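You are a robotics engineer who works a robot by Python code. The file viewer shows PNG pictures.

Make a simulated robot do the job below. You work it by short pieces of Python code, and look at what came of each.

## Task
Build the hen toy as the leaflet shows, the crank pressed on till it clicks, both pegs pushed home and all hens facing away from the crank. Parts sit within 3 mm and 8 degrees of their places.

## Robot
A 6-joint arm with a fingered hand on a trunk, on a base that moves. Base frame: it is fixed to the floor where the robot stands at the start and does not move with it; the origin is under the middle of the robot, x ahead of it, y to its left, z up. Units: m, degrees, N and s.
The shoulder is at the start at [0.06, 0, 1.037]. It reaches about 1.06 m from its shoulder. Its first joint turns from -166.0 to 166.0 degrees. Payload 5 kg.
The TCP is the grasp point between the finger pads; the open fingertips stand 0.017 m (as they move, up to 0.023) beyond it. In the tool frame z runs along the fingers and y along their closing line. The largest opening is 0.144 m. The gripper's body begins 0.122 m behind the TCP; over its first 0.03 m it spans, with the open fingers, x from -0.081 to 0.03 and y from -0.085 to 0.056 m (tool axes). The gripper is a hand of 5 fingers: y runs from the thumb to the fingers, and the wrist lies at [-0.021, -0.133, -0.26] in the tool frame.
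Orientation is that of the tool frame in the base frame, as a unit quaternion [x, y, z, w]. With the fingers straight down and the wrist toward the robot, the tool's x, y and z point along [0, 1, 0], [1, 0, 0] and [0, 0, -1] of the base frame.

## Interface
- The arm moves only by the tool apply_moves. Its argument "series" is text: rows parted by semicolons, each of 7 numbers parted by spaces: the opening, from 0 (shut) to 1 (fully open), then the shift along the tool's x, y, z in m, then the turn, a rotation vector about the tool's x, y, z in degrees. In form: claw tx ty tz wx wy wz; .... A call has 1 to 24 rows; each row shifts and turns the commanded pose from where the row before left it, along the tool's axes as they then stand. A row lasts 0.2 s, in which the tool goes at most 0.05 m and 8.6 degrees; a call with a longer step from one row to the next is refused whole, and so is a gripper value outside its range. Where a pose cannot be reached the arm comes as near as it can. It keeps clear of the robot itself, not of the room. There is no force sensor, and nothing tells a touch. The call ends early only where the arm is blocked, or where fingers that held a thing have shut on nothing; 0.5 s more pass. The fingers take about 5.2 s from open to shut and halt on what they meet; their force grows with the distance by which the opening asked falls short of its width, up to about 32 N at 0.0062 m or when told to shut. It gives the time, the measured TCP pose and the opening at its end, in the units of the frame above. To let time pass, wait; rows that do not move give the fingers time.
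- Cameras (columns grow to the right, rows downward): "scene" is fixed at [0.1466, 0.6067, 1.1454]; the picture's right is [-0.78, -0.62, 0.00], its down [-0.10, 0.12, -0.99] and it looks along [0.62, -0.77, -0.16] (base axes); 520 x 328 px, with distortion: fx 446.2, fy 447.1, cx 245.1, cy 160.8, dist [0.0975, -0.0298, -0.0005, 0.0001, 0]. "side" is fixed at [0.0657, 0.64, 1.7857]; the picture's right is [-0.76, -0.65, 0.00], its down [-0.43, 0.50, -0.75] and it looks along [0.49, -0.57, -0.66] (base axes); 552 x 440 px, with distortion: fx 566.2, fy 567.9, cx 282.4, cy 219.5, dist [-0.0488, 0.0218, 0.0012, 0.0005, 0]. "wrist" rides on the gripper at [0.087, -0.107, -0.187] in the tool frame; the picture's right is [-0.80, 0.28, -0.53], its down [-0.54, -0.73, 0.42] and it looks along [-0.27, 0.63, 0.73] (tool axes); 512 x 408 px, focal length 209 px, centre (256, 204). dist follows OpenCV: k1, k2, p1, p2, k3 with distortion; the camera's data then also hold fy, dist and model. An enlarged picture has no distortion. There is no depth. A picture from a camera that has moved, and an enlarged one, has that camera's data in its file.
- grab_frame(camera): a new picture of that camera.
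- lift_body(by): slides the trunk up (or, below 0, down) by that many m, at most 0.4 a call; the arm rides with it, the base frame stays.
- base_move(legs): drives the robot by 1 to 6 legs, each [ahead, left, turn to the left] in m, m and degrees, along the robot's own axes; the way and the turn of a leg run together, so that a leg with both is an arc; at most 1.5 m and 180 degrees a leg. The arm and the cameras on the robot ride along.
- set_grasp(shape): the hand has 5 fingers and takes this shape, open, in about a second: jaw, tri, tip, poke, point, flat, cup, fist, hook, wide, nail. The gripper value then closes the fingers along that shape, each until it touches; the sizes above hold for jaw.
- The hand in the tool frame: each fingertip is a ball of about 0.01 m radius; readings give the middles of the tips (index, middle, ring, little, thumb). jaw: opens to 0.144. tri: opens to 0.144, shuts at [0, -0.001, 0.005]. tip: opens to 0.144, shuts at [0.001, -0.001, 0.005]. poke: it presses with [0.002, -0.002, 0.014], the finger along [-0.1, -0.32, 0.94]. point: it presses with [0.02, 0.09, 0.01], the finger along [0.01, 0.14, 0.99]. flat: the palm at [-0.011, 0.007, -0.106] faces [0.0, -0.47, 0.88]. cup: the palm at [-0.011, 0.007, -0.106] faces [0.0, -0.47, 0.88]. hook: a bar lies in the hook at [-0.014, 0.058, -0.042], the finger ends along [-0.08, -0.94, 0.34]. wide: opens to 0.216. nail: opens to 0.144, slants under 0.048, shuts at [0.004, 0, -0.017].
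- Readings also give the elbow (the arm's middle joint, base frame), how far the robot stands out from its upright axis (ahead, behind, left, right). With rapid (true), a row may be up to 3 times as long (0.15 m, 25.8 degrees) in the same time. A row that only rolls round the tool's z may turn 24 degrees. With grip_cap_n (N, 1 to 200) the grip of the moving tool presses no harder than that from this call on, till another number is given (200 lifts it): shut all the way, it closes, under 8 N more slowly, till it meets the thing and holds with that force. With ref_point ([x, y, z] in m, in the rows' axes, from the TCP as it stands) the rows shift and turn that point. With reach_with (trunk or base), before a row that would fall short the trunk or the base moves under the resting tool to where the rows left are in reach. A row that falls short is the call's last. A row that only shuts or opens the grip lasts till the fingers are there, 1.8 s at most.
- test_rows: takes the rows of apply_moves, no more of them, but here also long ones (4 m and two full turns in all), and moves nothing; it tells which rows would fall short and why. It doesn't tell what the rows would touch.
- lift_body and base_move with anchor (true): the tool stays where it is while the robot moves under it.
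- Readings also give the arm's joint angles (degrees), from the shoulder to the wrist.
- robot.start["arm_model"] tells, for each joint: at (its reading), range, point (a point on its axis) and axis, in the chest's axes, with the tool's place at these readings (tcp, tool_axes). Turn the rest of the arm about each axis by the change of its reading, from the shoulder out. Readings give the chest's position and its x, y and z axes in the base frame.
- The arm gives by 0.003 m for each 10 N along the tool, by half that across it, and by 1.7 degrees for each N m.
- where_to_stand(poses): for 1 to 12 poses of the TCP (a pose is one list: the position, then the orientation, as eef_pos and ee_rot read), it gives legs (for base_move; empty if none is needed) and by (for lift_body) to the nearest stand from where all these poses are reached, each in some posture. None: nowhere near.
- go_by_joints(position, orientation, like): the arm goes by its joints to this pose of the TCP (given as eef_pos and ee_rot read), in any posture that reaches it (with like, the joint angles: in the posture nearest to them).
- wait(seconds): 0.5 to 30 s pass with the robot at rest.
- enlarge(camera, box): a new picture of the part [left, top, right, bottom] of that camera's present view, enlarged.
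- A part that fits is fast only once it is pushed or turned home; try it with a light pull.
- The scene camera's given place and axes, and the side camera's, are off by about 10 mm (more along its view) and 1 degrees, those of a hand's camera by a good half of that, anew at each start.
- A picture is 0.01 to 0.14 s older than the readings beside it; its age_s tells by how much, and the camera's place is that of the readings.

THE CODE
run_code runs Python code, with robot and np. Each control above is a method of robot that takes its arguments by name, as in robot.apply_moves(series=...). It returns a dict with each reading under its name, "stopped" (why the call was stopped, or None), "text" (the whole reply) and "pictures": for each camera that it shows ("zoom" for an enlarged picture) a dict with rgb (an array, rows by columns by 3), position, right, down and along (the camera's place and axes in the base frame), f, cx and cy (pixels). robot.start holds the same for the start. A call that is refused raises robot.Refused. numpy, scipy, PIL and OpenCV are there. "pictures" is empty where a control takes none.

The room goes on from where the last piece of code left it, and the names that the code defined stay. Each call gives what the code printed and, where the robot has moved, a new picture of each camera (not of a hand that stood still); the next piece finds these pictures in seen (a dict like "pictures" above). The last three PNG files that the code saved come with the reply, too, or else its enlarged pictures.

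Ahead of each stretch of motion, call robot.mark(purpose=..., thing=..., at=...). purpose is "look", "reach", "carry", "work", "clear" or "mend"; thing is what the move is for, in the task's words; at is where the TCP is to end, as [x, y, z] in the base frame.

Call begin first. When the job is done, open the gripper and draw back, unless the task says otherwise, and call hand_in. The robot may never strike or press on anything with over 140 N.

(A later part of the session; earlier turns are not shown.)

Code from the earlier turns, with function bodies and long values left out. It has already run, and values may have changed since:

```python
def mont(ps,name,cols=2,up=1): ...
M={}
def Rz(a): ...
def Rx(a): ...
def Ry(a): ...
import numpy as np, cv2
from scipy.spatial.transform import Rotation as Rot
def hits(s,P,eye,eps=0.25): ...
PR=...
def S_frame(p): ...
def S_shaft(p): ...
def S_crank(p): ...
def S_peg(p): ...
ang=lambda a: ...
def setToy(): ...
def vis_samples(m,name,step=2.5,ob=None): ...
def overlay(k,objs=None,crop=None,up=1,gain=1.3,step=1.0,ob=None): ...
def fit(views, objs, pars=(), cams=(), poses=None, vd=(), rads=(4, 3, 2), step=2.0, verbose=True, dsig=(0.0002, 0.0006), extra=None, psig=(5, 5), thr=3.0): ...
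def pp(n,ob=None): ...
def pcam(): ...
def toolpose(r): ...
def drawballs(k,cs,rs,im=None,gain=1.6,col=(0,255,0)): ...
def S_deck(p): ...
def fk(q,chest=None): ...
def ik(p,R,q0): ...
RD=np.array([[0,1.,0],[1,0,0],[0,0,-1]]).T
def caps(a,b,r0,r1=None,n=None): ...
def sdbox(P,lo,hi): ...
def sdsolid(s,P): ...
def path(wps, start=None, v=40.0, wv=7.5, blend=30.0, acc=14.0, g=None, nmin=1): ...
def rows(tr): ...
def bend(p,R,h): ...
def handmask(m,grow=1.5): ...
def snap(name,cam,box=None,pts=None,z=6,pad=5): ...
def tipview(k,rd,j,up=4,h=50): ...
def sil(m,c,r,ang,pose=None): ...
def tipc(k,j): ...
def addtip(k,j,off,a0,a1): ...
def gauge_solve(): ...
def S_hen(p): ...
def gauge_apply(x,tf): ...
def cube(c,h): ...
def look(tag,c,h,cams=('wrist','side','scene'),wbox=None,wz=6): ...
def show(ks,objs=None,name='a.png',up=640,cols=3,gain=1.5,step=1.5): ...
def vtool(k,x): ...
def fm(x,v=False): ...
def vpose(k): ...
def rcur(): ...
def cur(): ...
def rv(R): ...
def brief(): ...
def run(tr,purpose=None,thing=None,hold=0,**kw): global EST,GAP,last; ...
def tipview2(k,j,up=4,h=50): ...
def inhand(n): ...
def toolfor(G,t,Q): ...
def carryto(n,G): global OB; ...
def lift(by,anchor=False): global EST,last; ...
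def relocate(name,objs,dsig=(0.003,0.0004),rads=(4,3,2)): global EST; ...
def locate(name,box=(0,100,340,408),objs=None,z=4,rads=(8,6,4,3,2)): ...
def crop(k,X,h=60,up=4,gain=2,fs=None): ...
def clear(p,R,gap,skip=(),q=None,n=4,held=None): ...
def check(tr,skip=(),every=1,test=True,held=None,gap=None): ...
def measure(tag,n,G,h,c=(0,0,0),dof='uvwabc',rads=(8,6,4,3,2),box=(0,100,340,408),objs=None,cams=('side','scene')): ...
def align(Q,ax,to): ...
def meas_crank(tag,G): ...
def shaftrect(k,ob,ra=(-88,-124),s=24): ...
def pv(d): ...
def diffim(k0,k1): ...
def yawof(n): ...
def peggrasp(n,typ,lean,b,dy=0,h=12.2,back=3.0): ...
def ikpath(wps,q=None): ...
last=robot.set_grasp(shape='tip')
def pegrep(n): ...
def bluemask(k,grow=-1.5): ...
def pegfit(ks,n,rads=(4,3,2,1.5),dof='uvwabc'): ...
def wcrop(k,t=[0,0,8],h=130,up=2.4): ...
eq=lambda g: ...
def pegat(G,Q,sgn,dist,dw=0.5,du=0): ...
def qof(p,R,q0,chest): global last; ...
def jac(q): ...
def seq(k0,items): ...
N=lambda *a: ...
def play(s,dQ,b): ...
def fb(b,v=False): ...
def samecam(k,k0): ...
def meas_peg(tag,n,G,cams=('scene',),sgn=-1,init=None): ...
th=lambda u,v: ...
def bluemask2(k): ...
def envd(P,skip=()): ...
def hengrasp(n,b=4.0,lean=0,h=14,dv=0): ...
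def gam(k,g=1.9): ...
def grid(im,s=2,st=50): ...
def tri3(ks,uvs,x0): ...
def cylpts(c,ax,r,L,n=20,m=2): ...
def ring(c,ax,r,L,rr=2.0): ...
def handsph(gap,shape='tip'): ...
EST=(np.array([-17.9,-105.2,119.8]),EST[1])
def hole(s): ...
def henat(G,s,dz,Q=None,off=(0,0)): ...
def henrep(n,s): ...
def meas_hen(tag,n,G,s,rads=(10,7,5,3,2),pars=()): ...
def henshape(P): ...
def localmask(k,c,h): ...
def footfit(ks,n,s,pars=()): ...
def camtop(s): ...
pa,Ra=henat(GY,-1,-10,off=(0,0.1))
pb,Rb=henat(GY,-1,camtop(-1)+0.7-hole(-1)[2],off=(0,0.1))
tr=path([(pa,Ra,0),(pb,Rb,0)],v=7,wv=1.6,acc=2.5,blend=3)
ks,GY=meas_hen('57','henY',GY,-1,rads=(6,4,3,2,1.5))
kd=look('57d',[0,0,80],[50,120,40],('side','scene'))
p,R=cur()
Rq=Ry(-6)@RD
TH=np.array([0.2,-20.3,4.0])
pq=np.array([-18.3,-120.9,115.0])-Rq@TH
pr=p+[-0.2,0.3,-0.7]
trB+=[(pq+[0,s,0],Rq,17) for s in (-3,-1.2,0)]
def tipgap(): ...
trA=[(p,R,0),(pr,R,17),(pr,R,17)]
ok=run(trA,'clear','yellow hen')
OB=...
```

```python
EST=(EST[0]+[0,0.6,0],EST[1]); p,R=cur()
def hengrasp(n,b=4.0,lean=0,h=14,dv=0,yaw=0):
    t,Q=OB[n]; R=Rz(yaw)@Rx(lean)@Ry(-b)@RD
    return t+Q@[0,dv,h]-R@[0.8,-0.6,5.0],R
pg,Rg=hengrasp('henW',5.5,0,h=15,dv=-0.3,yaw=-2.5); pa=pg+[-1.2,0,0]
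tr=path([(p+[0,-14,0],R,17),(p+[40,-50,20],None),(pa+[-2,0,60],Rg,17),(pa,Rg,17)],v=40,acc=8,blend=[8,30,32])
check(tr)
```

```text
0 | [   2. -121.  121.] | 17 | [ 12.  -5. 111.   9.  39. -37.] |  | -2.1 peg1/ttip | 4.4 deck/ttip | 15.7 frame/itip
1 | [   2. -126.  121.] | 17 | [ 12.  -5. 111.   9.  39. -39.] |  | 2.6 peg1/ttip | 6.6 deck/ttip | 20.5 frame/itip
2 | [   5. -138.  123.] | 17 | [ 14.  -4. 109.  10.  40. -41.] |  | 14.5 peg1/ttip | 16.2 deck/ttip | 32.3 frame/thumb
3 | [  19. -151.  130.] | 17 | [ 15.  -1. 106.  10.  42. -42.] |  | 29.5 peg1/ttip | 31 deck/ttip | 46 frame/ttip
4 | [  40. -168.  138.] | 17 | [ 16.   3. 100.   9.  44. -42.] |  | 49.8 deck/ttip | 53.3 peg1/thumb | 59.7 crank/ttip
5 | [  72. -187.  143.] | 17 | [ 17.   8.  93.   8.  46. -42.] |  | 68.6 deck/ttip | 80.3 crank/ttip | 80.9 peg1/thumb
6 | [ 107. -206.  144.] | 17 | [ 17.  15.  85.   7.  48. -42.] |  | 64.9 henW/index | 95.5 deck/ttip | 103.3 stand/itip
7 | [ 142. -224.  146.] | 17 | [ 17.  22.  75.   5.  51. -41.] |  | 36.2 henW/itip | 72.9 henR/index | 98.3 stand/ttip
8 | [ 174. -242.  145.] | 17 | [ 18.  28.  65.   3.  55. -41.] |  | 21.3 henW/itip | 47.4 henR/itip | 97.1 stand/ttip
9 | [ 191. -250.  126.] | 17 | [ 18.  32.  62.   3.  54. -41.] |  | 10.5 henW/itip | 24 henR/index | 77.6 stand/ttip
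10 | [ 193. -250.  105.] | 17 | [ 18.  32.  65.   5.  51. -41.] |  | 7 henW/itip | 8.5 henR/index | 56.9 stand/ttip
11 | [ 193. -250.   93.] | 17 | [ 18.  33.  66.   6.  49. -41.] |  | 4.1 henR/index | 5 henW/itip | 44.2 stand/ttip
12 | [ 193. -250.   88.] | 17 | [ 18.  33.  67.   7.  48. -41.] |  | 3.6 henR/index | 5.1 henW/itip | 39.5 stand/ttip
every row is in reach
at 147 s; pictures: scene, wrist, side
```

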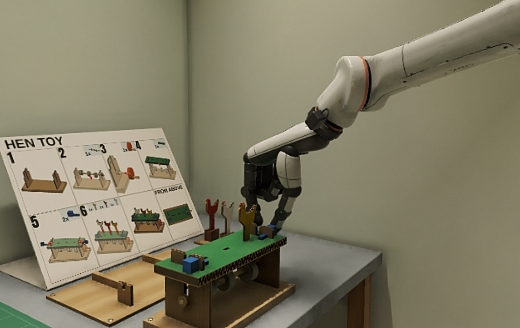

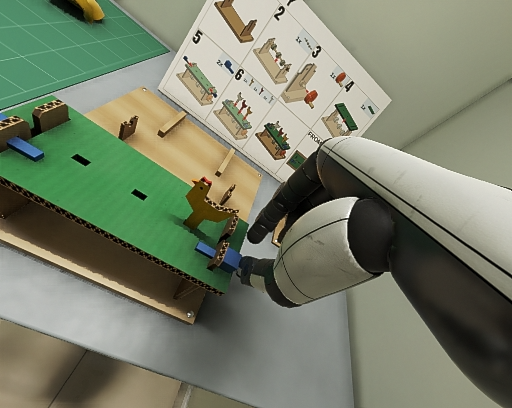

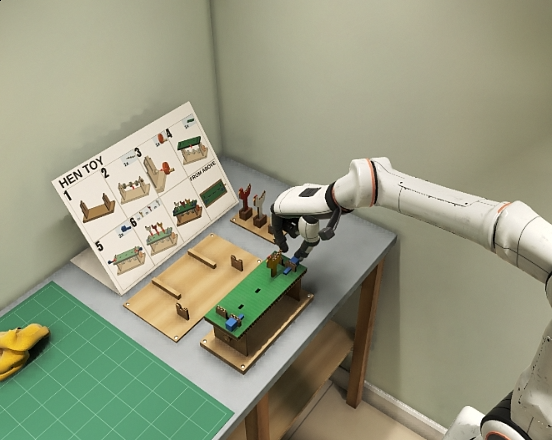

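```python
pa=pg+[-2.0,0,0]
tr=path([(p+[0,-14,0],R,17),(p+[40,-50,20],None),(pa+[-2,0,60],Rg,17),(pa,Rg,17)],v=40,acc=8,blend=[8,30,32])
run(tr,'reach','white hen')
CMD=(EST[0].copy(),EST[1].copy())
OB=dict(OB)
kd=look('59d',[0,0,105],[50,120,70],('side','scene'))
fit(kd,['deck','peg1','peg2','henY','shaft'],poses={'deck':'uvwabc','peg1':'uvwabc','peg2':'uvwabc','henY':'uvwabc','shaft':'uvwb'},rads=(6,4,3,2),step=1.2)
for n in ('deck','peg1','peg2','henY','shaft'): pp(n)
henrep('henY',-1); print(camtop(-1)-hole(-1)[2])
locate('wrist59',box=(0,100,300,340),objs=['frame','henW','henR'])
ks=look('59z',OB['henW'][0]+[10,0,10],[45,30,45],('wrist','scene','side')); samecam(ks[0],'wrist59')
show(ks,['henY','henW','henR'],name='b.png',gain=1.9); print(pg)
```

```text
["joints allow a turn about the tool's z of: [90.0, -40.0]"]
t 150.3 stopped None read p [ 193.  -250.1   86.2] gap 0.0181 tips [0.0006, 0.0181, 0.0059] [-0.0003, -0.0196, 0.0038] q [17.9, 32.0, 0.0, 67.8, 7.4, 47.5, -41.7] chest z 0.8865
  read miss [ 0.4  0.4 -1.6] [ 0.19 -0.1   0.1 ]
side59d/deck n278 0.15  side59d/peg1 n128 0.18  side59d/peg2 n157 0.17  side59d/henY n235 0.42  side59d/shaft n68 0.21  scene59d/deck n240 0.14  scene59d/peg1 n123 0.20  scene59d/peg2 n142 0.28  scene59d/henY n209 0.28  scene59d/shaft n246 0.18
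deck [  0.09  -0.37 101.29] [ 0.01 -0.01 -0.31]
peg1 [ -17.8  -103.88  101.79] [-0.33  0.26 90.13]
peg2 [-18.5  103.85 101.69] [  0.08  -0.12 -89.88]
henY [ -0.35 -54.9  127.89] [ 1.28 -0.1  -3.13]
shaft [ 0.03 -0.04 51.44] [  0.   -16.35   0.2 ]
  stem foot - hole [  0.03   0.7  -35.18] rot vs deck [ 1.27 -0.13 -2.82] axis at deck top [-0.07 -0.08  0.  ]
-35.001218558828725
wrist59/frame n169 0.11  wrist59/henW n116 0.48  wrist59/henR n94 0.32
  seen p [ 191.3  -250.09   86.61] rot [-0.  -5.8 -2.5] vs expected [-1.26  0.4  -1.17] [ 0.11 -0.3   0.01] d [-1.99  0.4  -1.09] [0.07 0.01 0.08] sd [0.28 0.28 0.19 0.96 1.14 0.62]
[ 194.5677 -250.4919   87.7788]
at 150 s; pictures: scene, wrist, side, b.png
```

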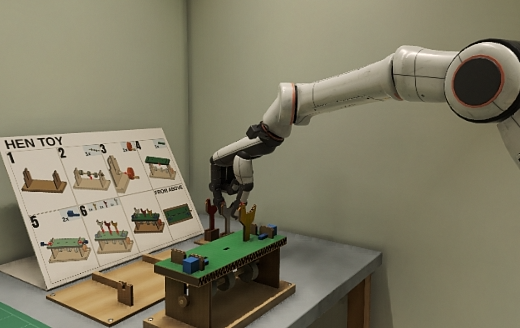

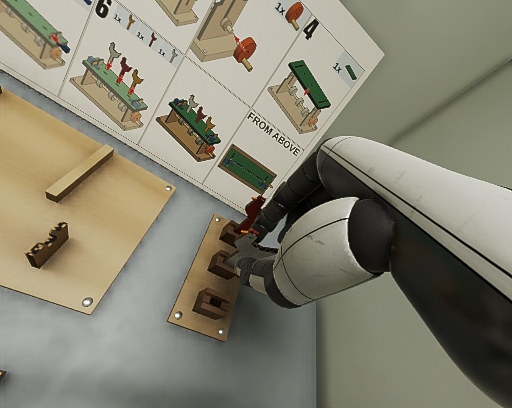

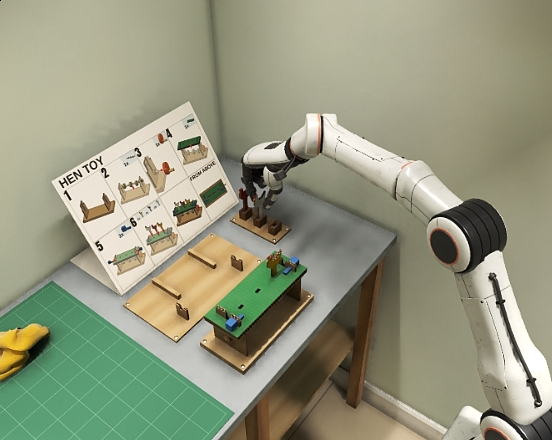

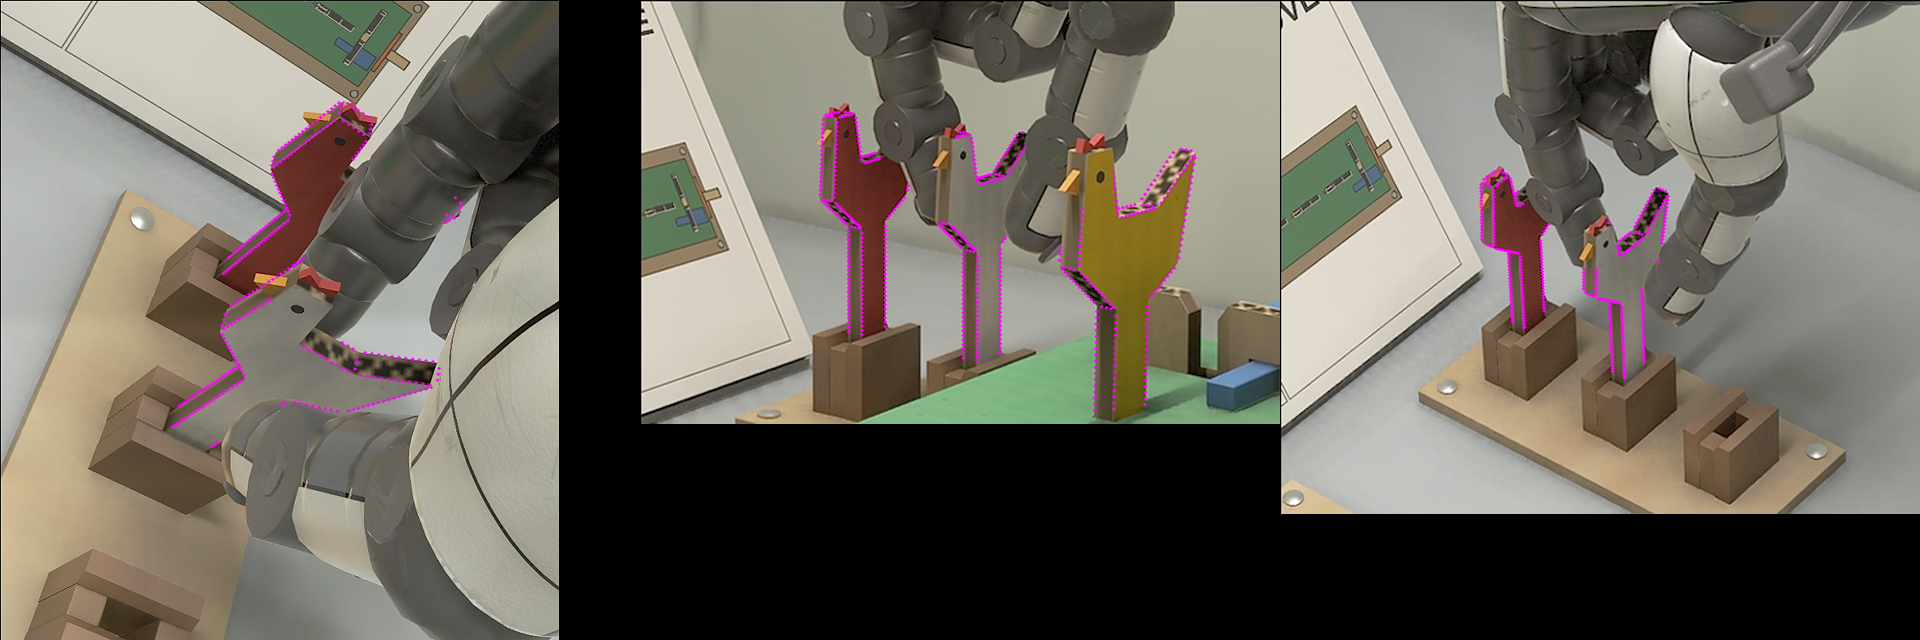

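```python
STATIC=['frame','deck','shaft','peg1','peg2','henY']
p,R=cur()
tr=[(p,R,17),(p+[1.6,-0.3,0.6],R,17),(p+[2.6,-0.5,1.0],R,0)]
run(tr,'reach','white hen',hold=2,grip_cap_n=10)
CMD=(EST[0].copy(),EST[1].copy())
OB=dict(OB)
locate('wrist60',box=(0,100,300,350),objs=['frame','henR'])
ks=look('60z',OB['henW'][0]+[0,0,0],[25,30,45],('wrist','scene','side')); samecam(ks[0],'wrist60'); handmask(M[ks[0]])
fit(ks,['henW'],poses={'henW':'uvwabc'},rads=(6,4,3,2),step=1.0); pp('henW'); print(fit.sd)
GW=inhand('henW'); print(GW[0],GY[0],rv(GW[1]@GY[1].T))
show(ks,['henY','henW','henR'],name='b.png',gain=1.9)
```

```text
["joints allow a turn about the tool's z of: [90.0, -40.0]"]
t 152.3 stopped None read p [ 196.8 -250.3   87.7] gap 0.0044 tips [0.0021, 0.0113, 0.0054] [-0.0001, -0.0106, 0.0038] q [17.8, 32.5, 0.0, 66.9, 7.0, 47.9, -41.3] chest z 0.8864
  read miss [2.9 0.3 0.1] [0.07 0.2  0.1 ]
wrist60/frame n182 0.10  wrist60/henR n101 0.40
  seen p [ 194.84 -249.25   87.74] rot [ 0.05 -5.75 -2.49] vs expected [0.94 1.34 0.13] [0.05 0.04 0.01] d [0.56 0.57 0.2 ] [ 0.02 -0.07 -0.02] sd [0.37 0.29 0.25 1.   1.49 0.59]
wrist60z/henW n155 0.35  scene60z/henW n148 0.39  side60z/henW n148 0.44
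henW [ 194.91 -248.14   68.09] [-0.92 -0.36 -1.34]
[0.0978 0.088  0.1326 0.2071 0.2552 0.1757]
[ 1.0526 -1.9467 19.5581] [ 1.3897 -0.4886 20.2079] [ 0.97 -2.43  1.23]
at 152 s; pictures: scene, wrist, side, b.png
```

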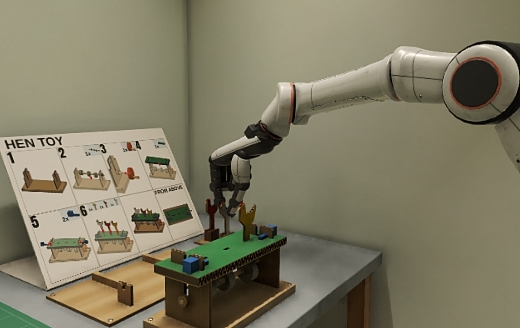

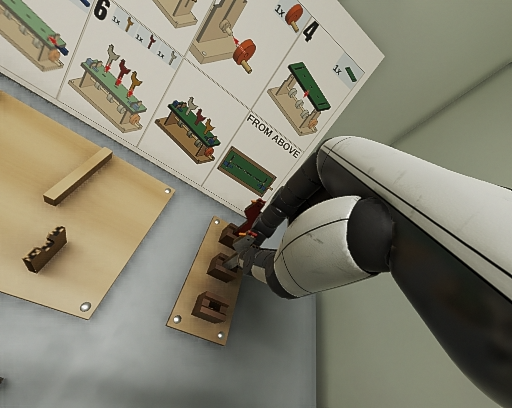

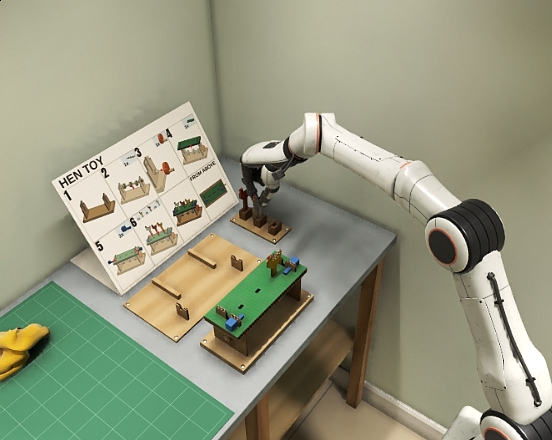

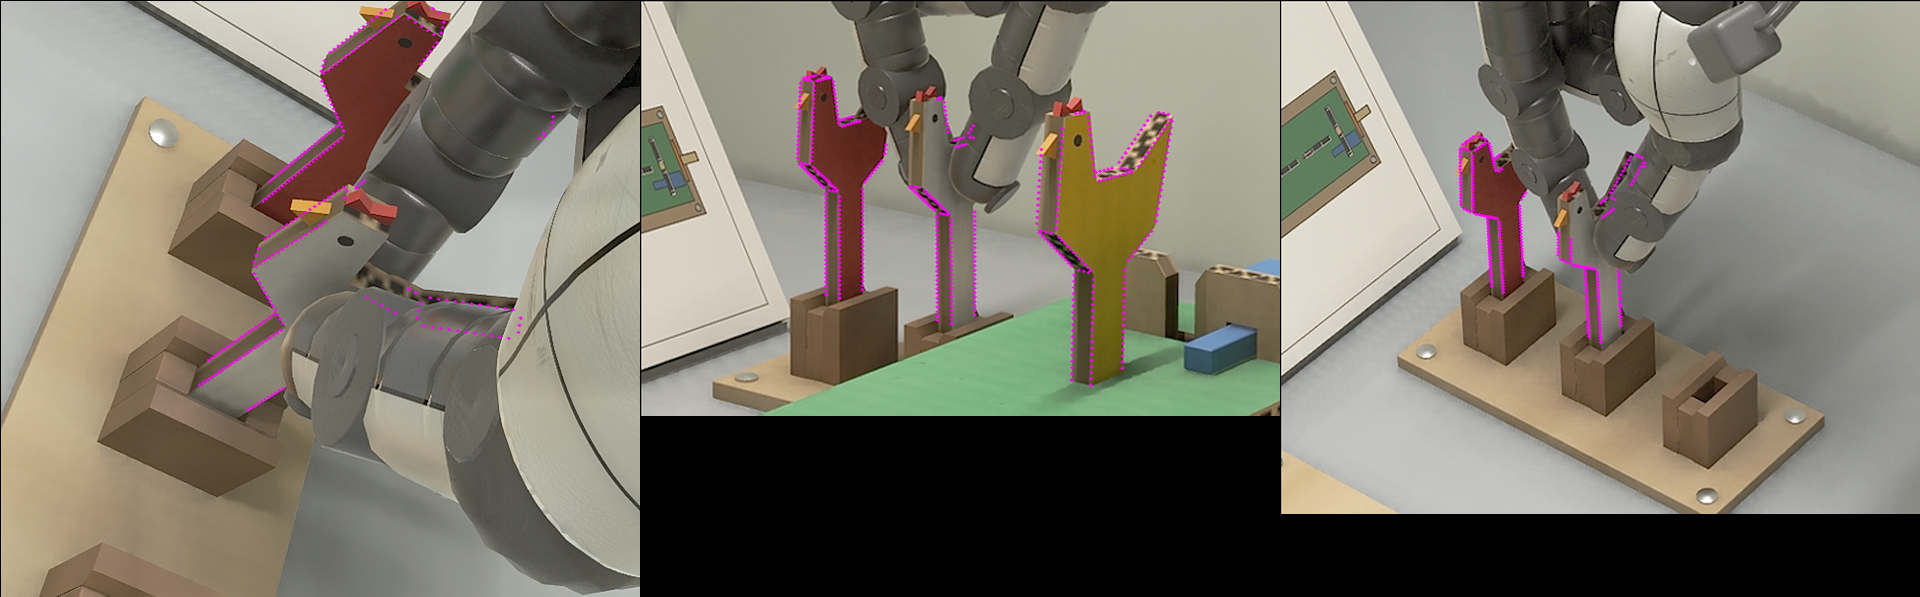

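```python
p,R=cur(); p1,R1=henat(GW,+1,6,off=(-0.8,0))
tr=path([(p+[0,0,56],R,0),(p+[-16,30,97],None),(p1+[48,-42,18],R1),(p1+[0,0,13],R1),(p1,R1)],v=42,acc=7,blend=[18,40,40,11])
check(tr,held=('henW',GW),gap=4)
```

```text
0 | [ 195. -249.   88.] | 0 | [ 18.  33.  67.   7.  48. -41.] |  | -11.3 stand/HELD | -10.2 frame/HELD | 6.2 table/HELD
1 | [ 195. -249.   92.] | 0 | [ 18.  33.  66.   7.  48. -41.] |  | -11.8 stand/HELD | -10.2 frame/HELD | 7.8 henR/index
2 | [ 195. -249.  102.] | 0 | [ 18.  33.  65.   6.  50. -41.] |  | -11.2 stand/HELD | -10.1 frame/HELD | 10.1 henR/index
3 | [ 195. -249.  119.] | 0 | [ 18.  33.  63.   4.  53. -41.] |  | 5.7 stand/HELD | 6.2 frame/HELD | 20.2 henR/index
4 | [ 194. -247.  142.] | 0 | [ 18.  32.  60.   2.  56. -40.] |  | 28.7 stand/HELD | 29.2 frame/HELD | 35.2 henR/itip
5 | [ 186. -232.  167.] | 0 | [ 17.  30.  60.   0.  58. -39.] |  | 50.1 henR/HELD | 53.3 stand/HELD | 53.9 frame/HELD
6 | [ 171. -206.  185.] | 0 | [ 15.  26.  64.  -1.  58. -37.] |  | 68.2 henR/HELD | 75.9 stand/HELD | 78.4 frame/HELD
7 | [ 151. -171.  189.] | 0 | [ 12.  20.  71.  -2.  56. -33.] |  | 96.4 stand/HELD | 99.1 frame/HELD | 100.3 henR/HELD
8 | [ 131. -136.  193.] | 0 | [  9.  15.  77.  -3.  54. -29.] |  | 80.9 frame/HELD | 87.1 deck/HELD | 110.5 henY/thumb
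9 | [ 111. -101.  196.] | 0 | [  6.  11.  82.  -6.  52. -25.] |  | 66.4 deck/HELD | 70.3 frame/HELD | 86.3 henY/thumb
10 | [ 91. -66. 199.] | 0 | [  3.   7.  87.  -8.  51. -20.] |  | 47.8 deck/HELD | 57.9 frame/HELD | 65.3 henY/thumb
11 | [ 72. -32. 203.] | 0 | [ -1.   3.  91. -12.  51. -14.] |  | 31.8 deck/HELD | 52.4 henY/thumb | 65.7 frame/HELD
12 | [ 53.  -1. 205.] | 0 | [ -5.   0.  94. -15.  51.  -9.] |  | 23.2 deck/HELD | 50.7 henY/ttip | 68.7 shaft/HELD
13 | [ 34.  22. 205.] | 0 | [ -8.  -3.  97. -18.  51.  -5.] |  | 22.3 deck/HELD | 56.1 henY/HELD | 60.2 frame/HELD
14 | [ 16.  37. 203.] | 0 | [-10.  -5. 100. -20.  51.  -2.] |  | 20.7 deck/HELD | 41.5 peg2/HELD | 44.3 frame/HELD
15 | [  4.  48. 201.] | 0 | [-12.  -7. 102. -22.  51.   1.] |  | 18.5 deck/HELD | 25.7 peg2/HELD | 33.3 frame/HELD
16 | [ -0.  52. 193.] | 0 | [-13.  -8. 103. -22.  49.   3.] |  | 10.1 deck/HELD | 17.1 peg2/HELD | 29.7 frame/HELD
17 | [ -0.  52. 189.] | 0 | [-13.  -8. 104. -22.  49.   3.] |  | 6 deck/HELD | 16.1 peg2/HELD | 29.6 frame/HELD
every row is in reach
at 152 s; pictures: scene, wrist, side
```

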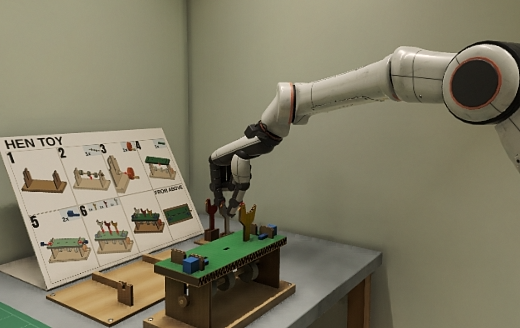

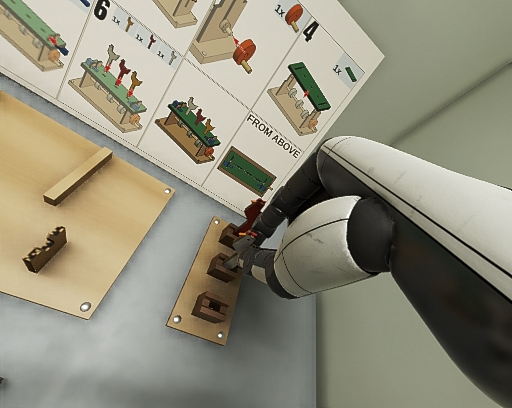

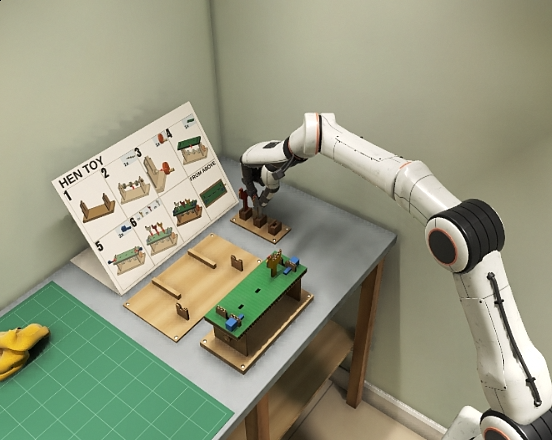

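```python
run(tr,'carry','white hen')
CMD=(EST[0].copy(),EST[1].copy())
ks,GW=meas_hen('61','henW',GW,+1,rads=(10,7,5,3,2,1.5)); d=footfit(ks,'henW',+1)
```

```text
["joints allow a turn about the tool's z of: [110.0, -120.0]"]
t 156.8 stopped None read p [  0.7  50.7 191.1] gap 0.0048 tips [0.0021, 0.0113, 0.0054] [0.0004, -0.0105, 0.0046] q [-12.3, -7.6, 0.0, 103.7, -21.9, 49.4, 2.4] chest z 0.8864
  read miss [ 1.  -1.3  2.4] [ 0.2   0.25 -0.16]
wrist61/frame n557 0.19  wrist61/deck n180 0.17  wrist61/peg1 n74 0.17  wrist61/peg2 n93 0.40
  seen p [ -0.1   50.25 189.62] rot [ 1.21 -5.23 -1.68] vs expected [ 0.26 -1.79  0.88] [ 0.19  0.17 -0.17] d [ 0.5  -0.53 -0.41] [ 0.04 -0.   -0.04] sd [0.15 0.16 0.14 0.5  0.5  0.29]
wrist61z/henW n217 0.34  scene61z/henW n209 0.34  side61z/henW n237 0.34
henW [  0.56  52.36 170.07] [1.38 0.95 2.3 ]
  sd [0.06 0.06 0.09 0.07 0.08 0.15]
  stem foot - hole [-0.9   0.33  6.99] rot vs deck [1.35 0.98 2.59] axis at deck top [-1.02  0.49  0.  ]
  in hand moved [0.64 0.77 0.01] [ 0.9   1.39 -2.62]
wrist61zL/henW n135 0.28  wrist61zL/deck n61 0.09  scene61zL/henW n131 0.45  scene61zL/deck n60 0.37  side61zL/henW n131 0.31  side61zL/deck n71 0.15
  LOCAL foot - hole [-0.7   0.22  6.61] hole shift [-0.01 -0.05  0.  ] sd [0.08 0.07 0.11 0.05 0.06]
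at 157 s; pictures: scene, wrist, side, a.png, b.png
```

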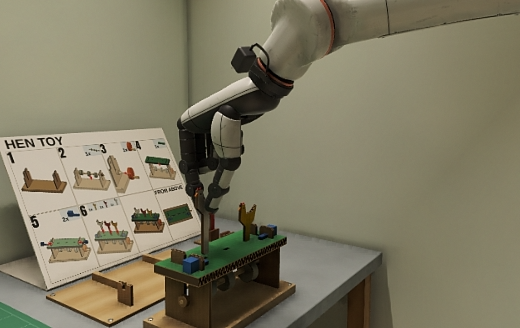

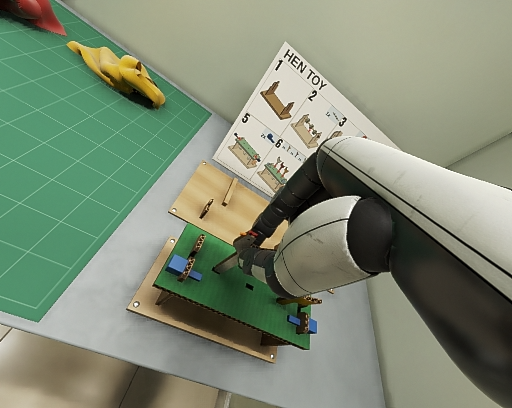

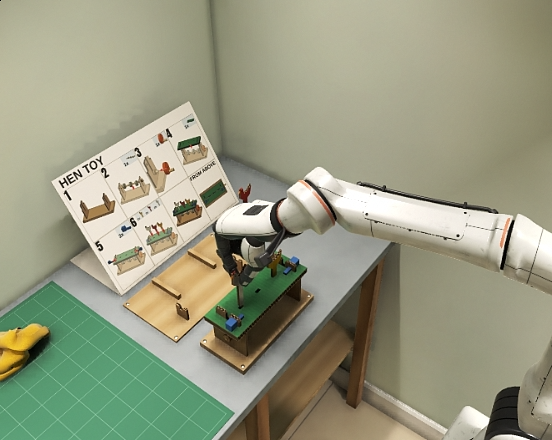

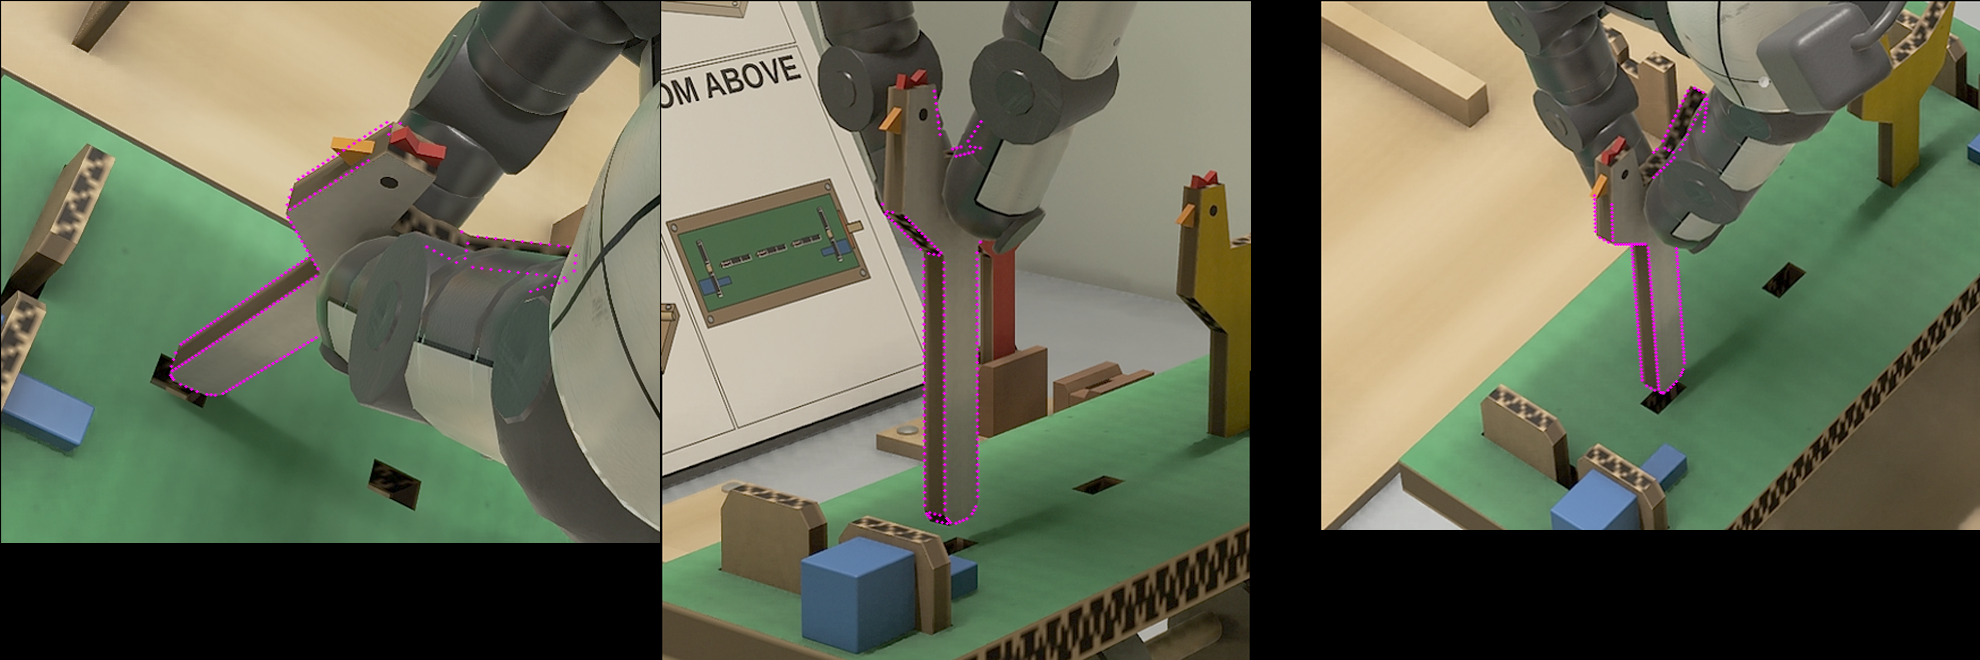

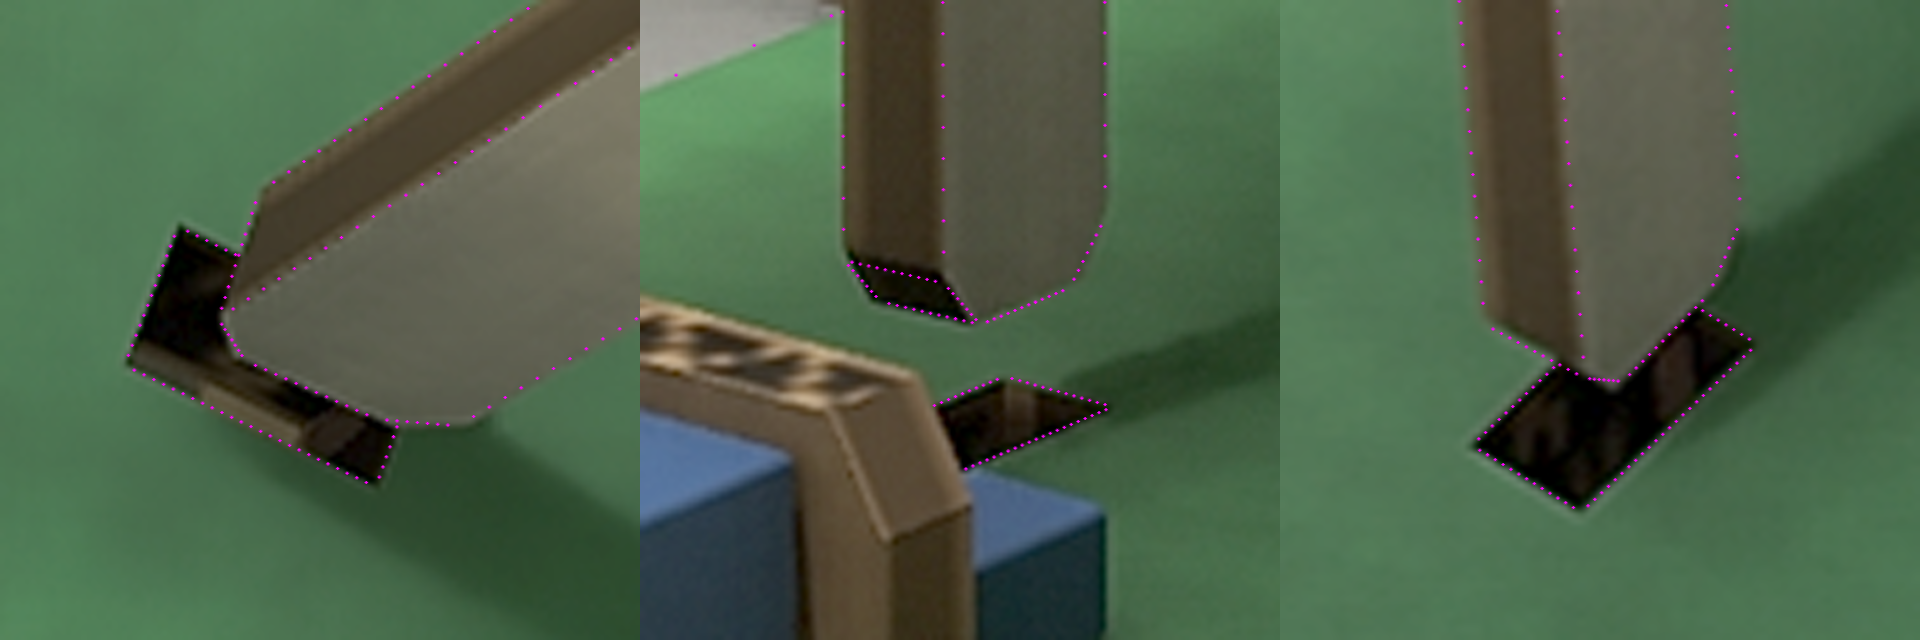

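```python
t,Q=OB['henW']; Qd=OB['deck'][1]; Qn=Rot.from_rotvec(0.2*Rot.from_matrix(Q@Qd.T).as_rotvec()).as_matrix()@Qd
p2,R2=henat(GW,+1,1.9,Q=Qn,off=(-0.3,0.1))
tr=path([(p2,R2,0)],v=5,wv=2.5,acc=3); print(len(tr))
run(tr,'carry','white hen')
CMD=(EST[0].copy(),EST[1].copy())
ks,GW=meas_hen('62','henW',GW,+1,rads=(6,4,3,2,1.5)); d=footfit(ks,'henW',+1)
```

```text
4
["joints allow a turn about the tool's z of: [110.0, -120.0]"]
t 157.9 stopped None read p [  0.6  52.6 183.6] gap 0.0048 tips [0.0021, 0.0113, 0.0054] [0.0004, -0.0105, 0.0046] q [-14.0, -7.8, 0.0, 104.7, -26.7, 48.7, 8.2] chest z 0.8864
  read miss [ 1.3  1.  -1. ] [-0.08  0.05  0.24]
wrist62/frame n534 0.21  wrist62/deck n158 0.20  wrist62/peg1 n73 0.15  wrist62/peg2 n94 0.35
  seen p [ -0.16  51.59 185.23] rot [ 0.05 -5.94 -3.42] vs expected [0.55 0.03 0.64] [-0.01  0.1   0.28] d [-0.95  0.26 -0.25] [-0.08 -0.07 -0.04] sd [0.15 0.15 0.15 0.5  0.51 0.29]
wrist62z/henW n219 0.33  scene62z/henW n197 0.40  side62z/henW n222 0.30
henW [  0.82  53.3  165.65] [0.3  0.32 0.44]
  sd [0.07 0.06 0.09 0.08 0.08 0.15]
  stem foot - hole [0.09 0.14 2.55] rot vs deck [0.29 0.33 0.75] axis at deck top [0.08 0.15 0.  ]
  in hand moved [-0.01  0.03  0.  ] [0.03 0.02 0.05]
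wrist62zL/henW n132 0.24  wrist62zL/deck n56 0.10  scene62zL/henW n114 0.31  scene62zL/deck n43 0.16  side62zL/henW n130 0.30  side62zL/deck n61 0.17
  LOCAL foot - hole [0.23 0.11 2.36] hole shift [-0.01 -0.08  0.  ] sd [0.08 0.08 0.1  0.05 0.07]
at 158 s; pictures: scene, wrist, side, a.png, b.png
```

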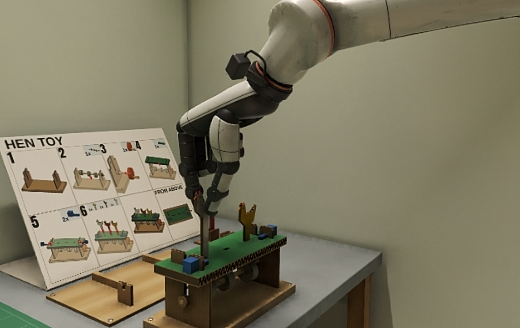

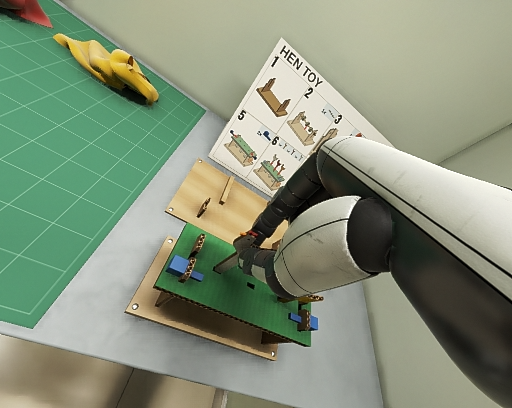

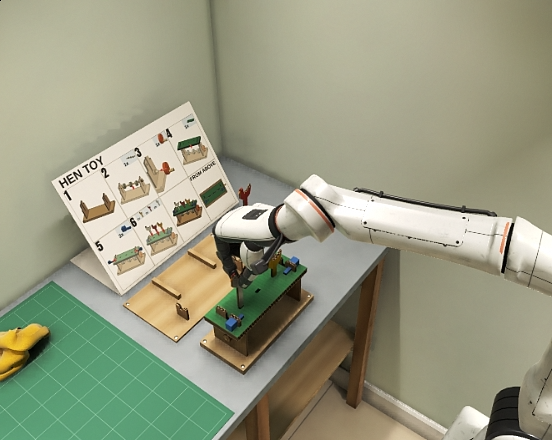

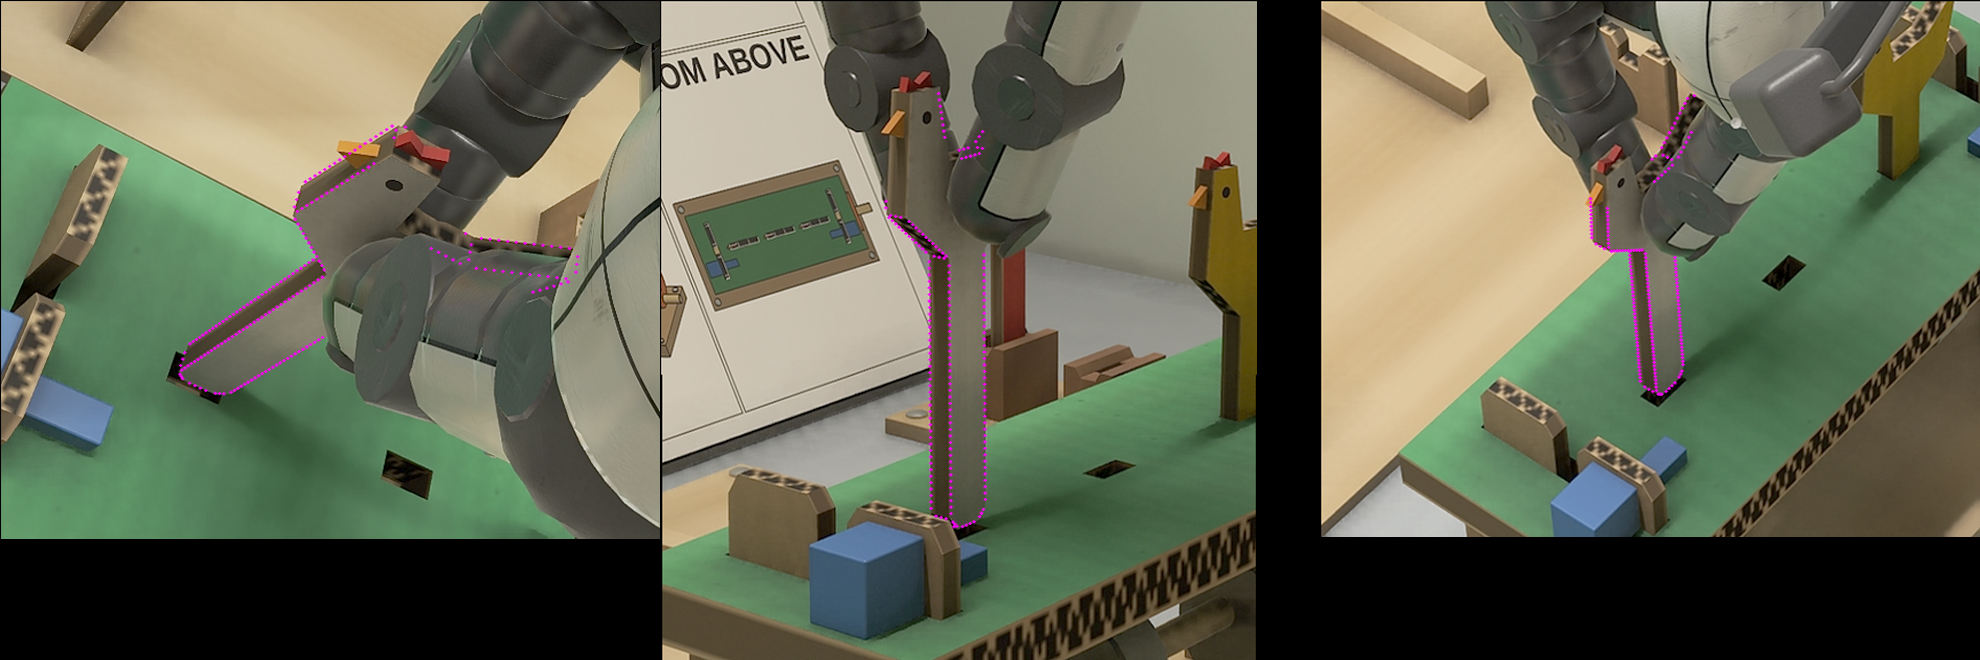

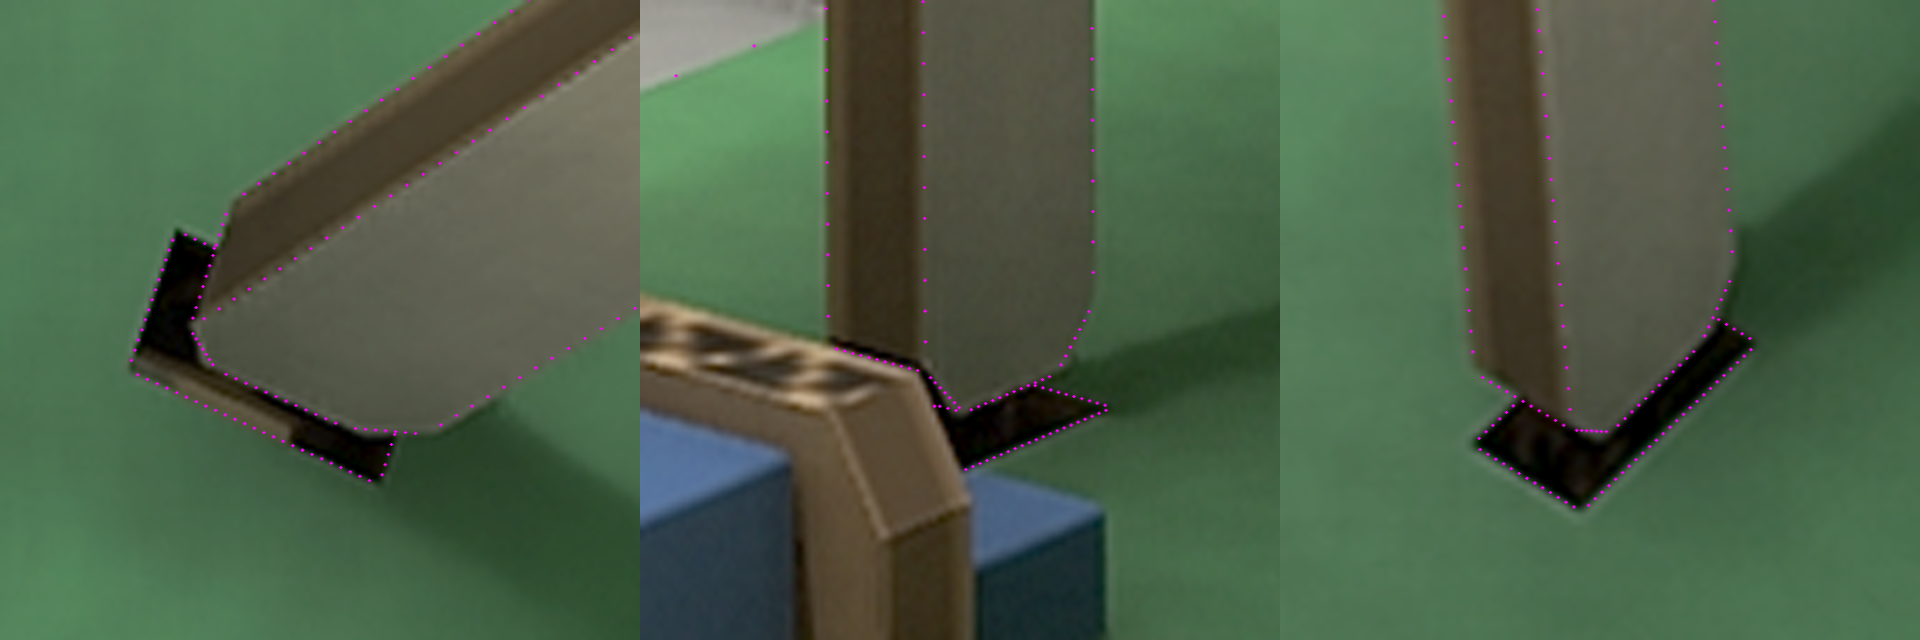

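```python
p,R=cur()
tr=[(p,R,0)]+[(p+x,R,0) for x in ([0,0,-1.4],[-0.05,0,-2.7],[-0.2,0,-3.7],[-0.25,0,-4.8])]
run(tr,'carry','white hen')
CMD=(EST[0].copy(),EST[1].copy())
ks,GW=meas_hen('63','henW',GW,+1,rads=(6,4,3,2,1.5))
mont([crop(k,hole(1)+[0,0,5],h=55,up=6,gain=1.6) for k in ks],'b.png',cols=3)
```

```text
["joints allow a turn about the tool's z of: [120.0, -120.0]"]
t 158.8 stopped None read p [  0.4  53.  180. ] gap 0.0036 tips [0.0021, 0.0113, 0.0054] [0.0004, -0.0105, 0.0046] q [-14.0, -7.8, 0.0, 105.3, -26.7, 48.0, 8.6] chest z 0.8864
  read miss [ 0.8  1.4 -0.4] [ 0.1   0.09 -0.03]
wrist63/frame n519 0.22  wrist63/deck n156 0.19  wrist63/peg1 n72 0.15  wrist63/peg2 n95 0.33
  seen p [ -0.31  51.98 180.4 ] rot [ 0.03 -5.87 -3.41] vs expected [ 0.11  0.38 -0.03] [-0.02  0.08  0.01] d [-1.02 -0.19 -0.84] [ 0.08 -0.   -0.04] sd [0.15 0.14 0.14 0.49 0.5  0.29]
wrist63z/henW n218 0.39  scene63z/henW n171 0.34  side63z/henW n201 0.37
henW [  0.64  53.99 160.68] [ 0.18 -0.18 -1.47]
  sd [0.07 0.07 0.09 0.1  0.12 0.18]
  stem foot - hole [ 0.45  0.69 -2.42] rot vs deck [ 0.16 -0.17 -1.17] axis at deck top [0.44 0.69 0.  ]
  in hand moved [ 0.31 -0.05  0.14] [-0.59 -0.27  1.91]
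at 159 s; pictures: scene, wrist, side, a.png, b.png
```

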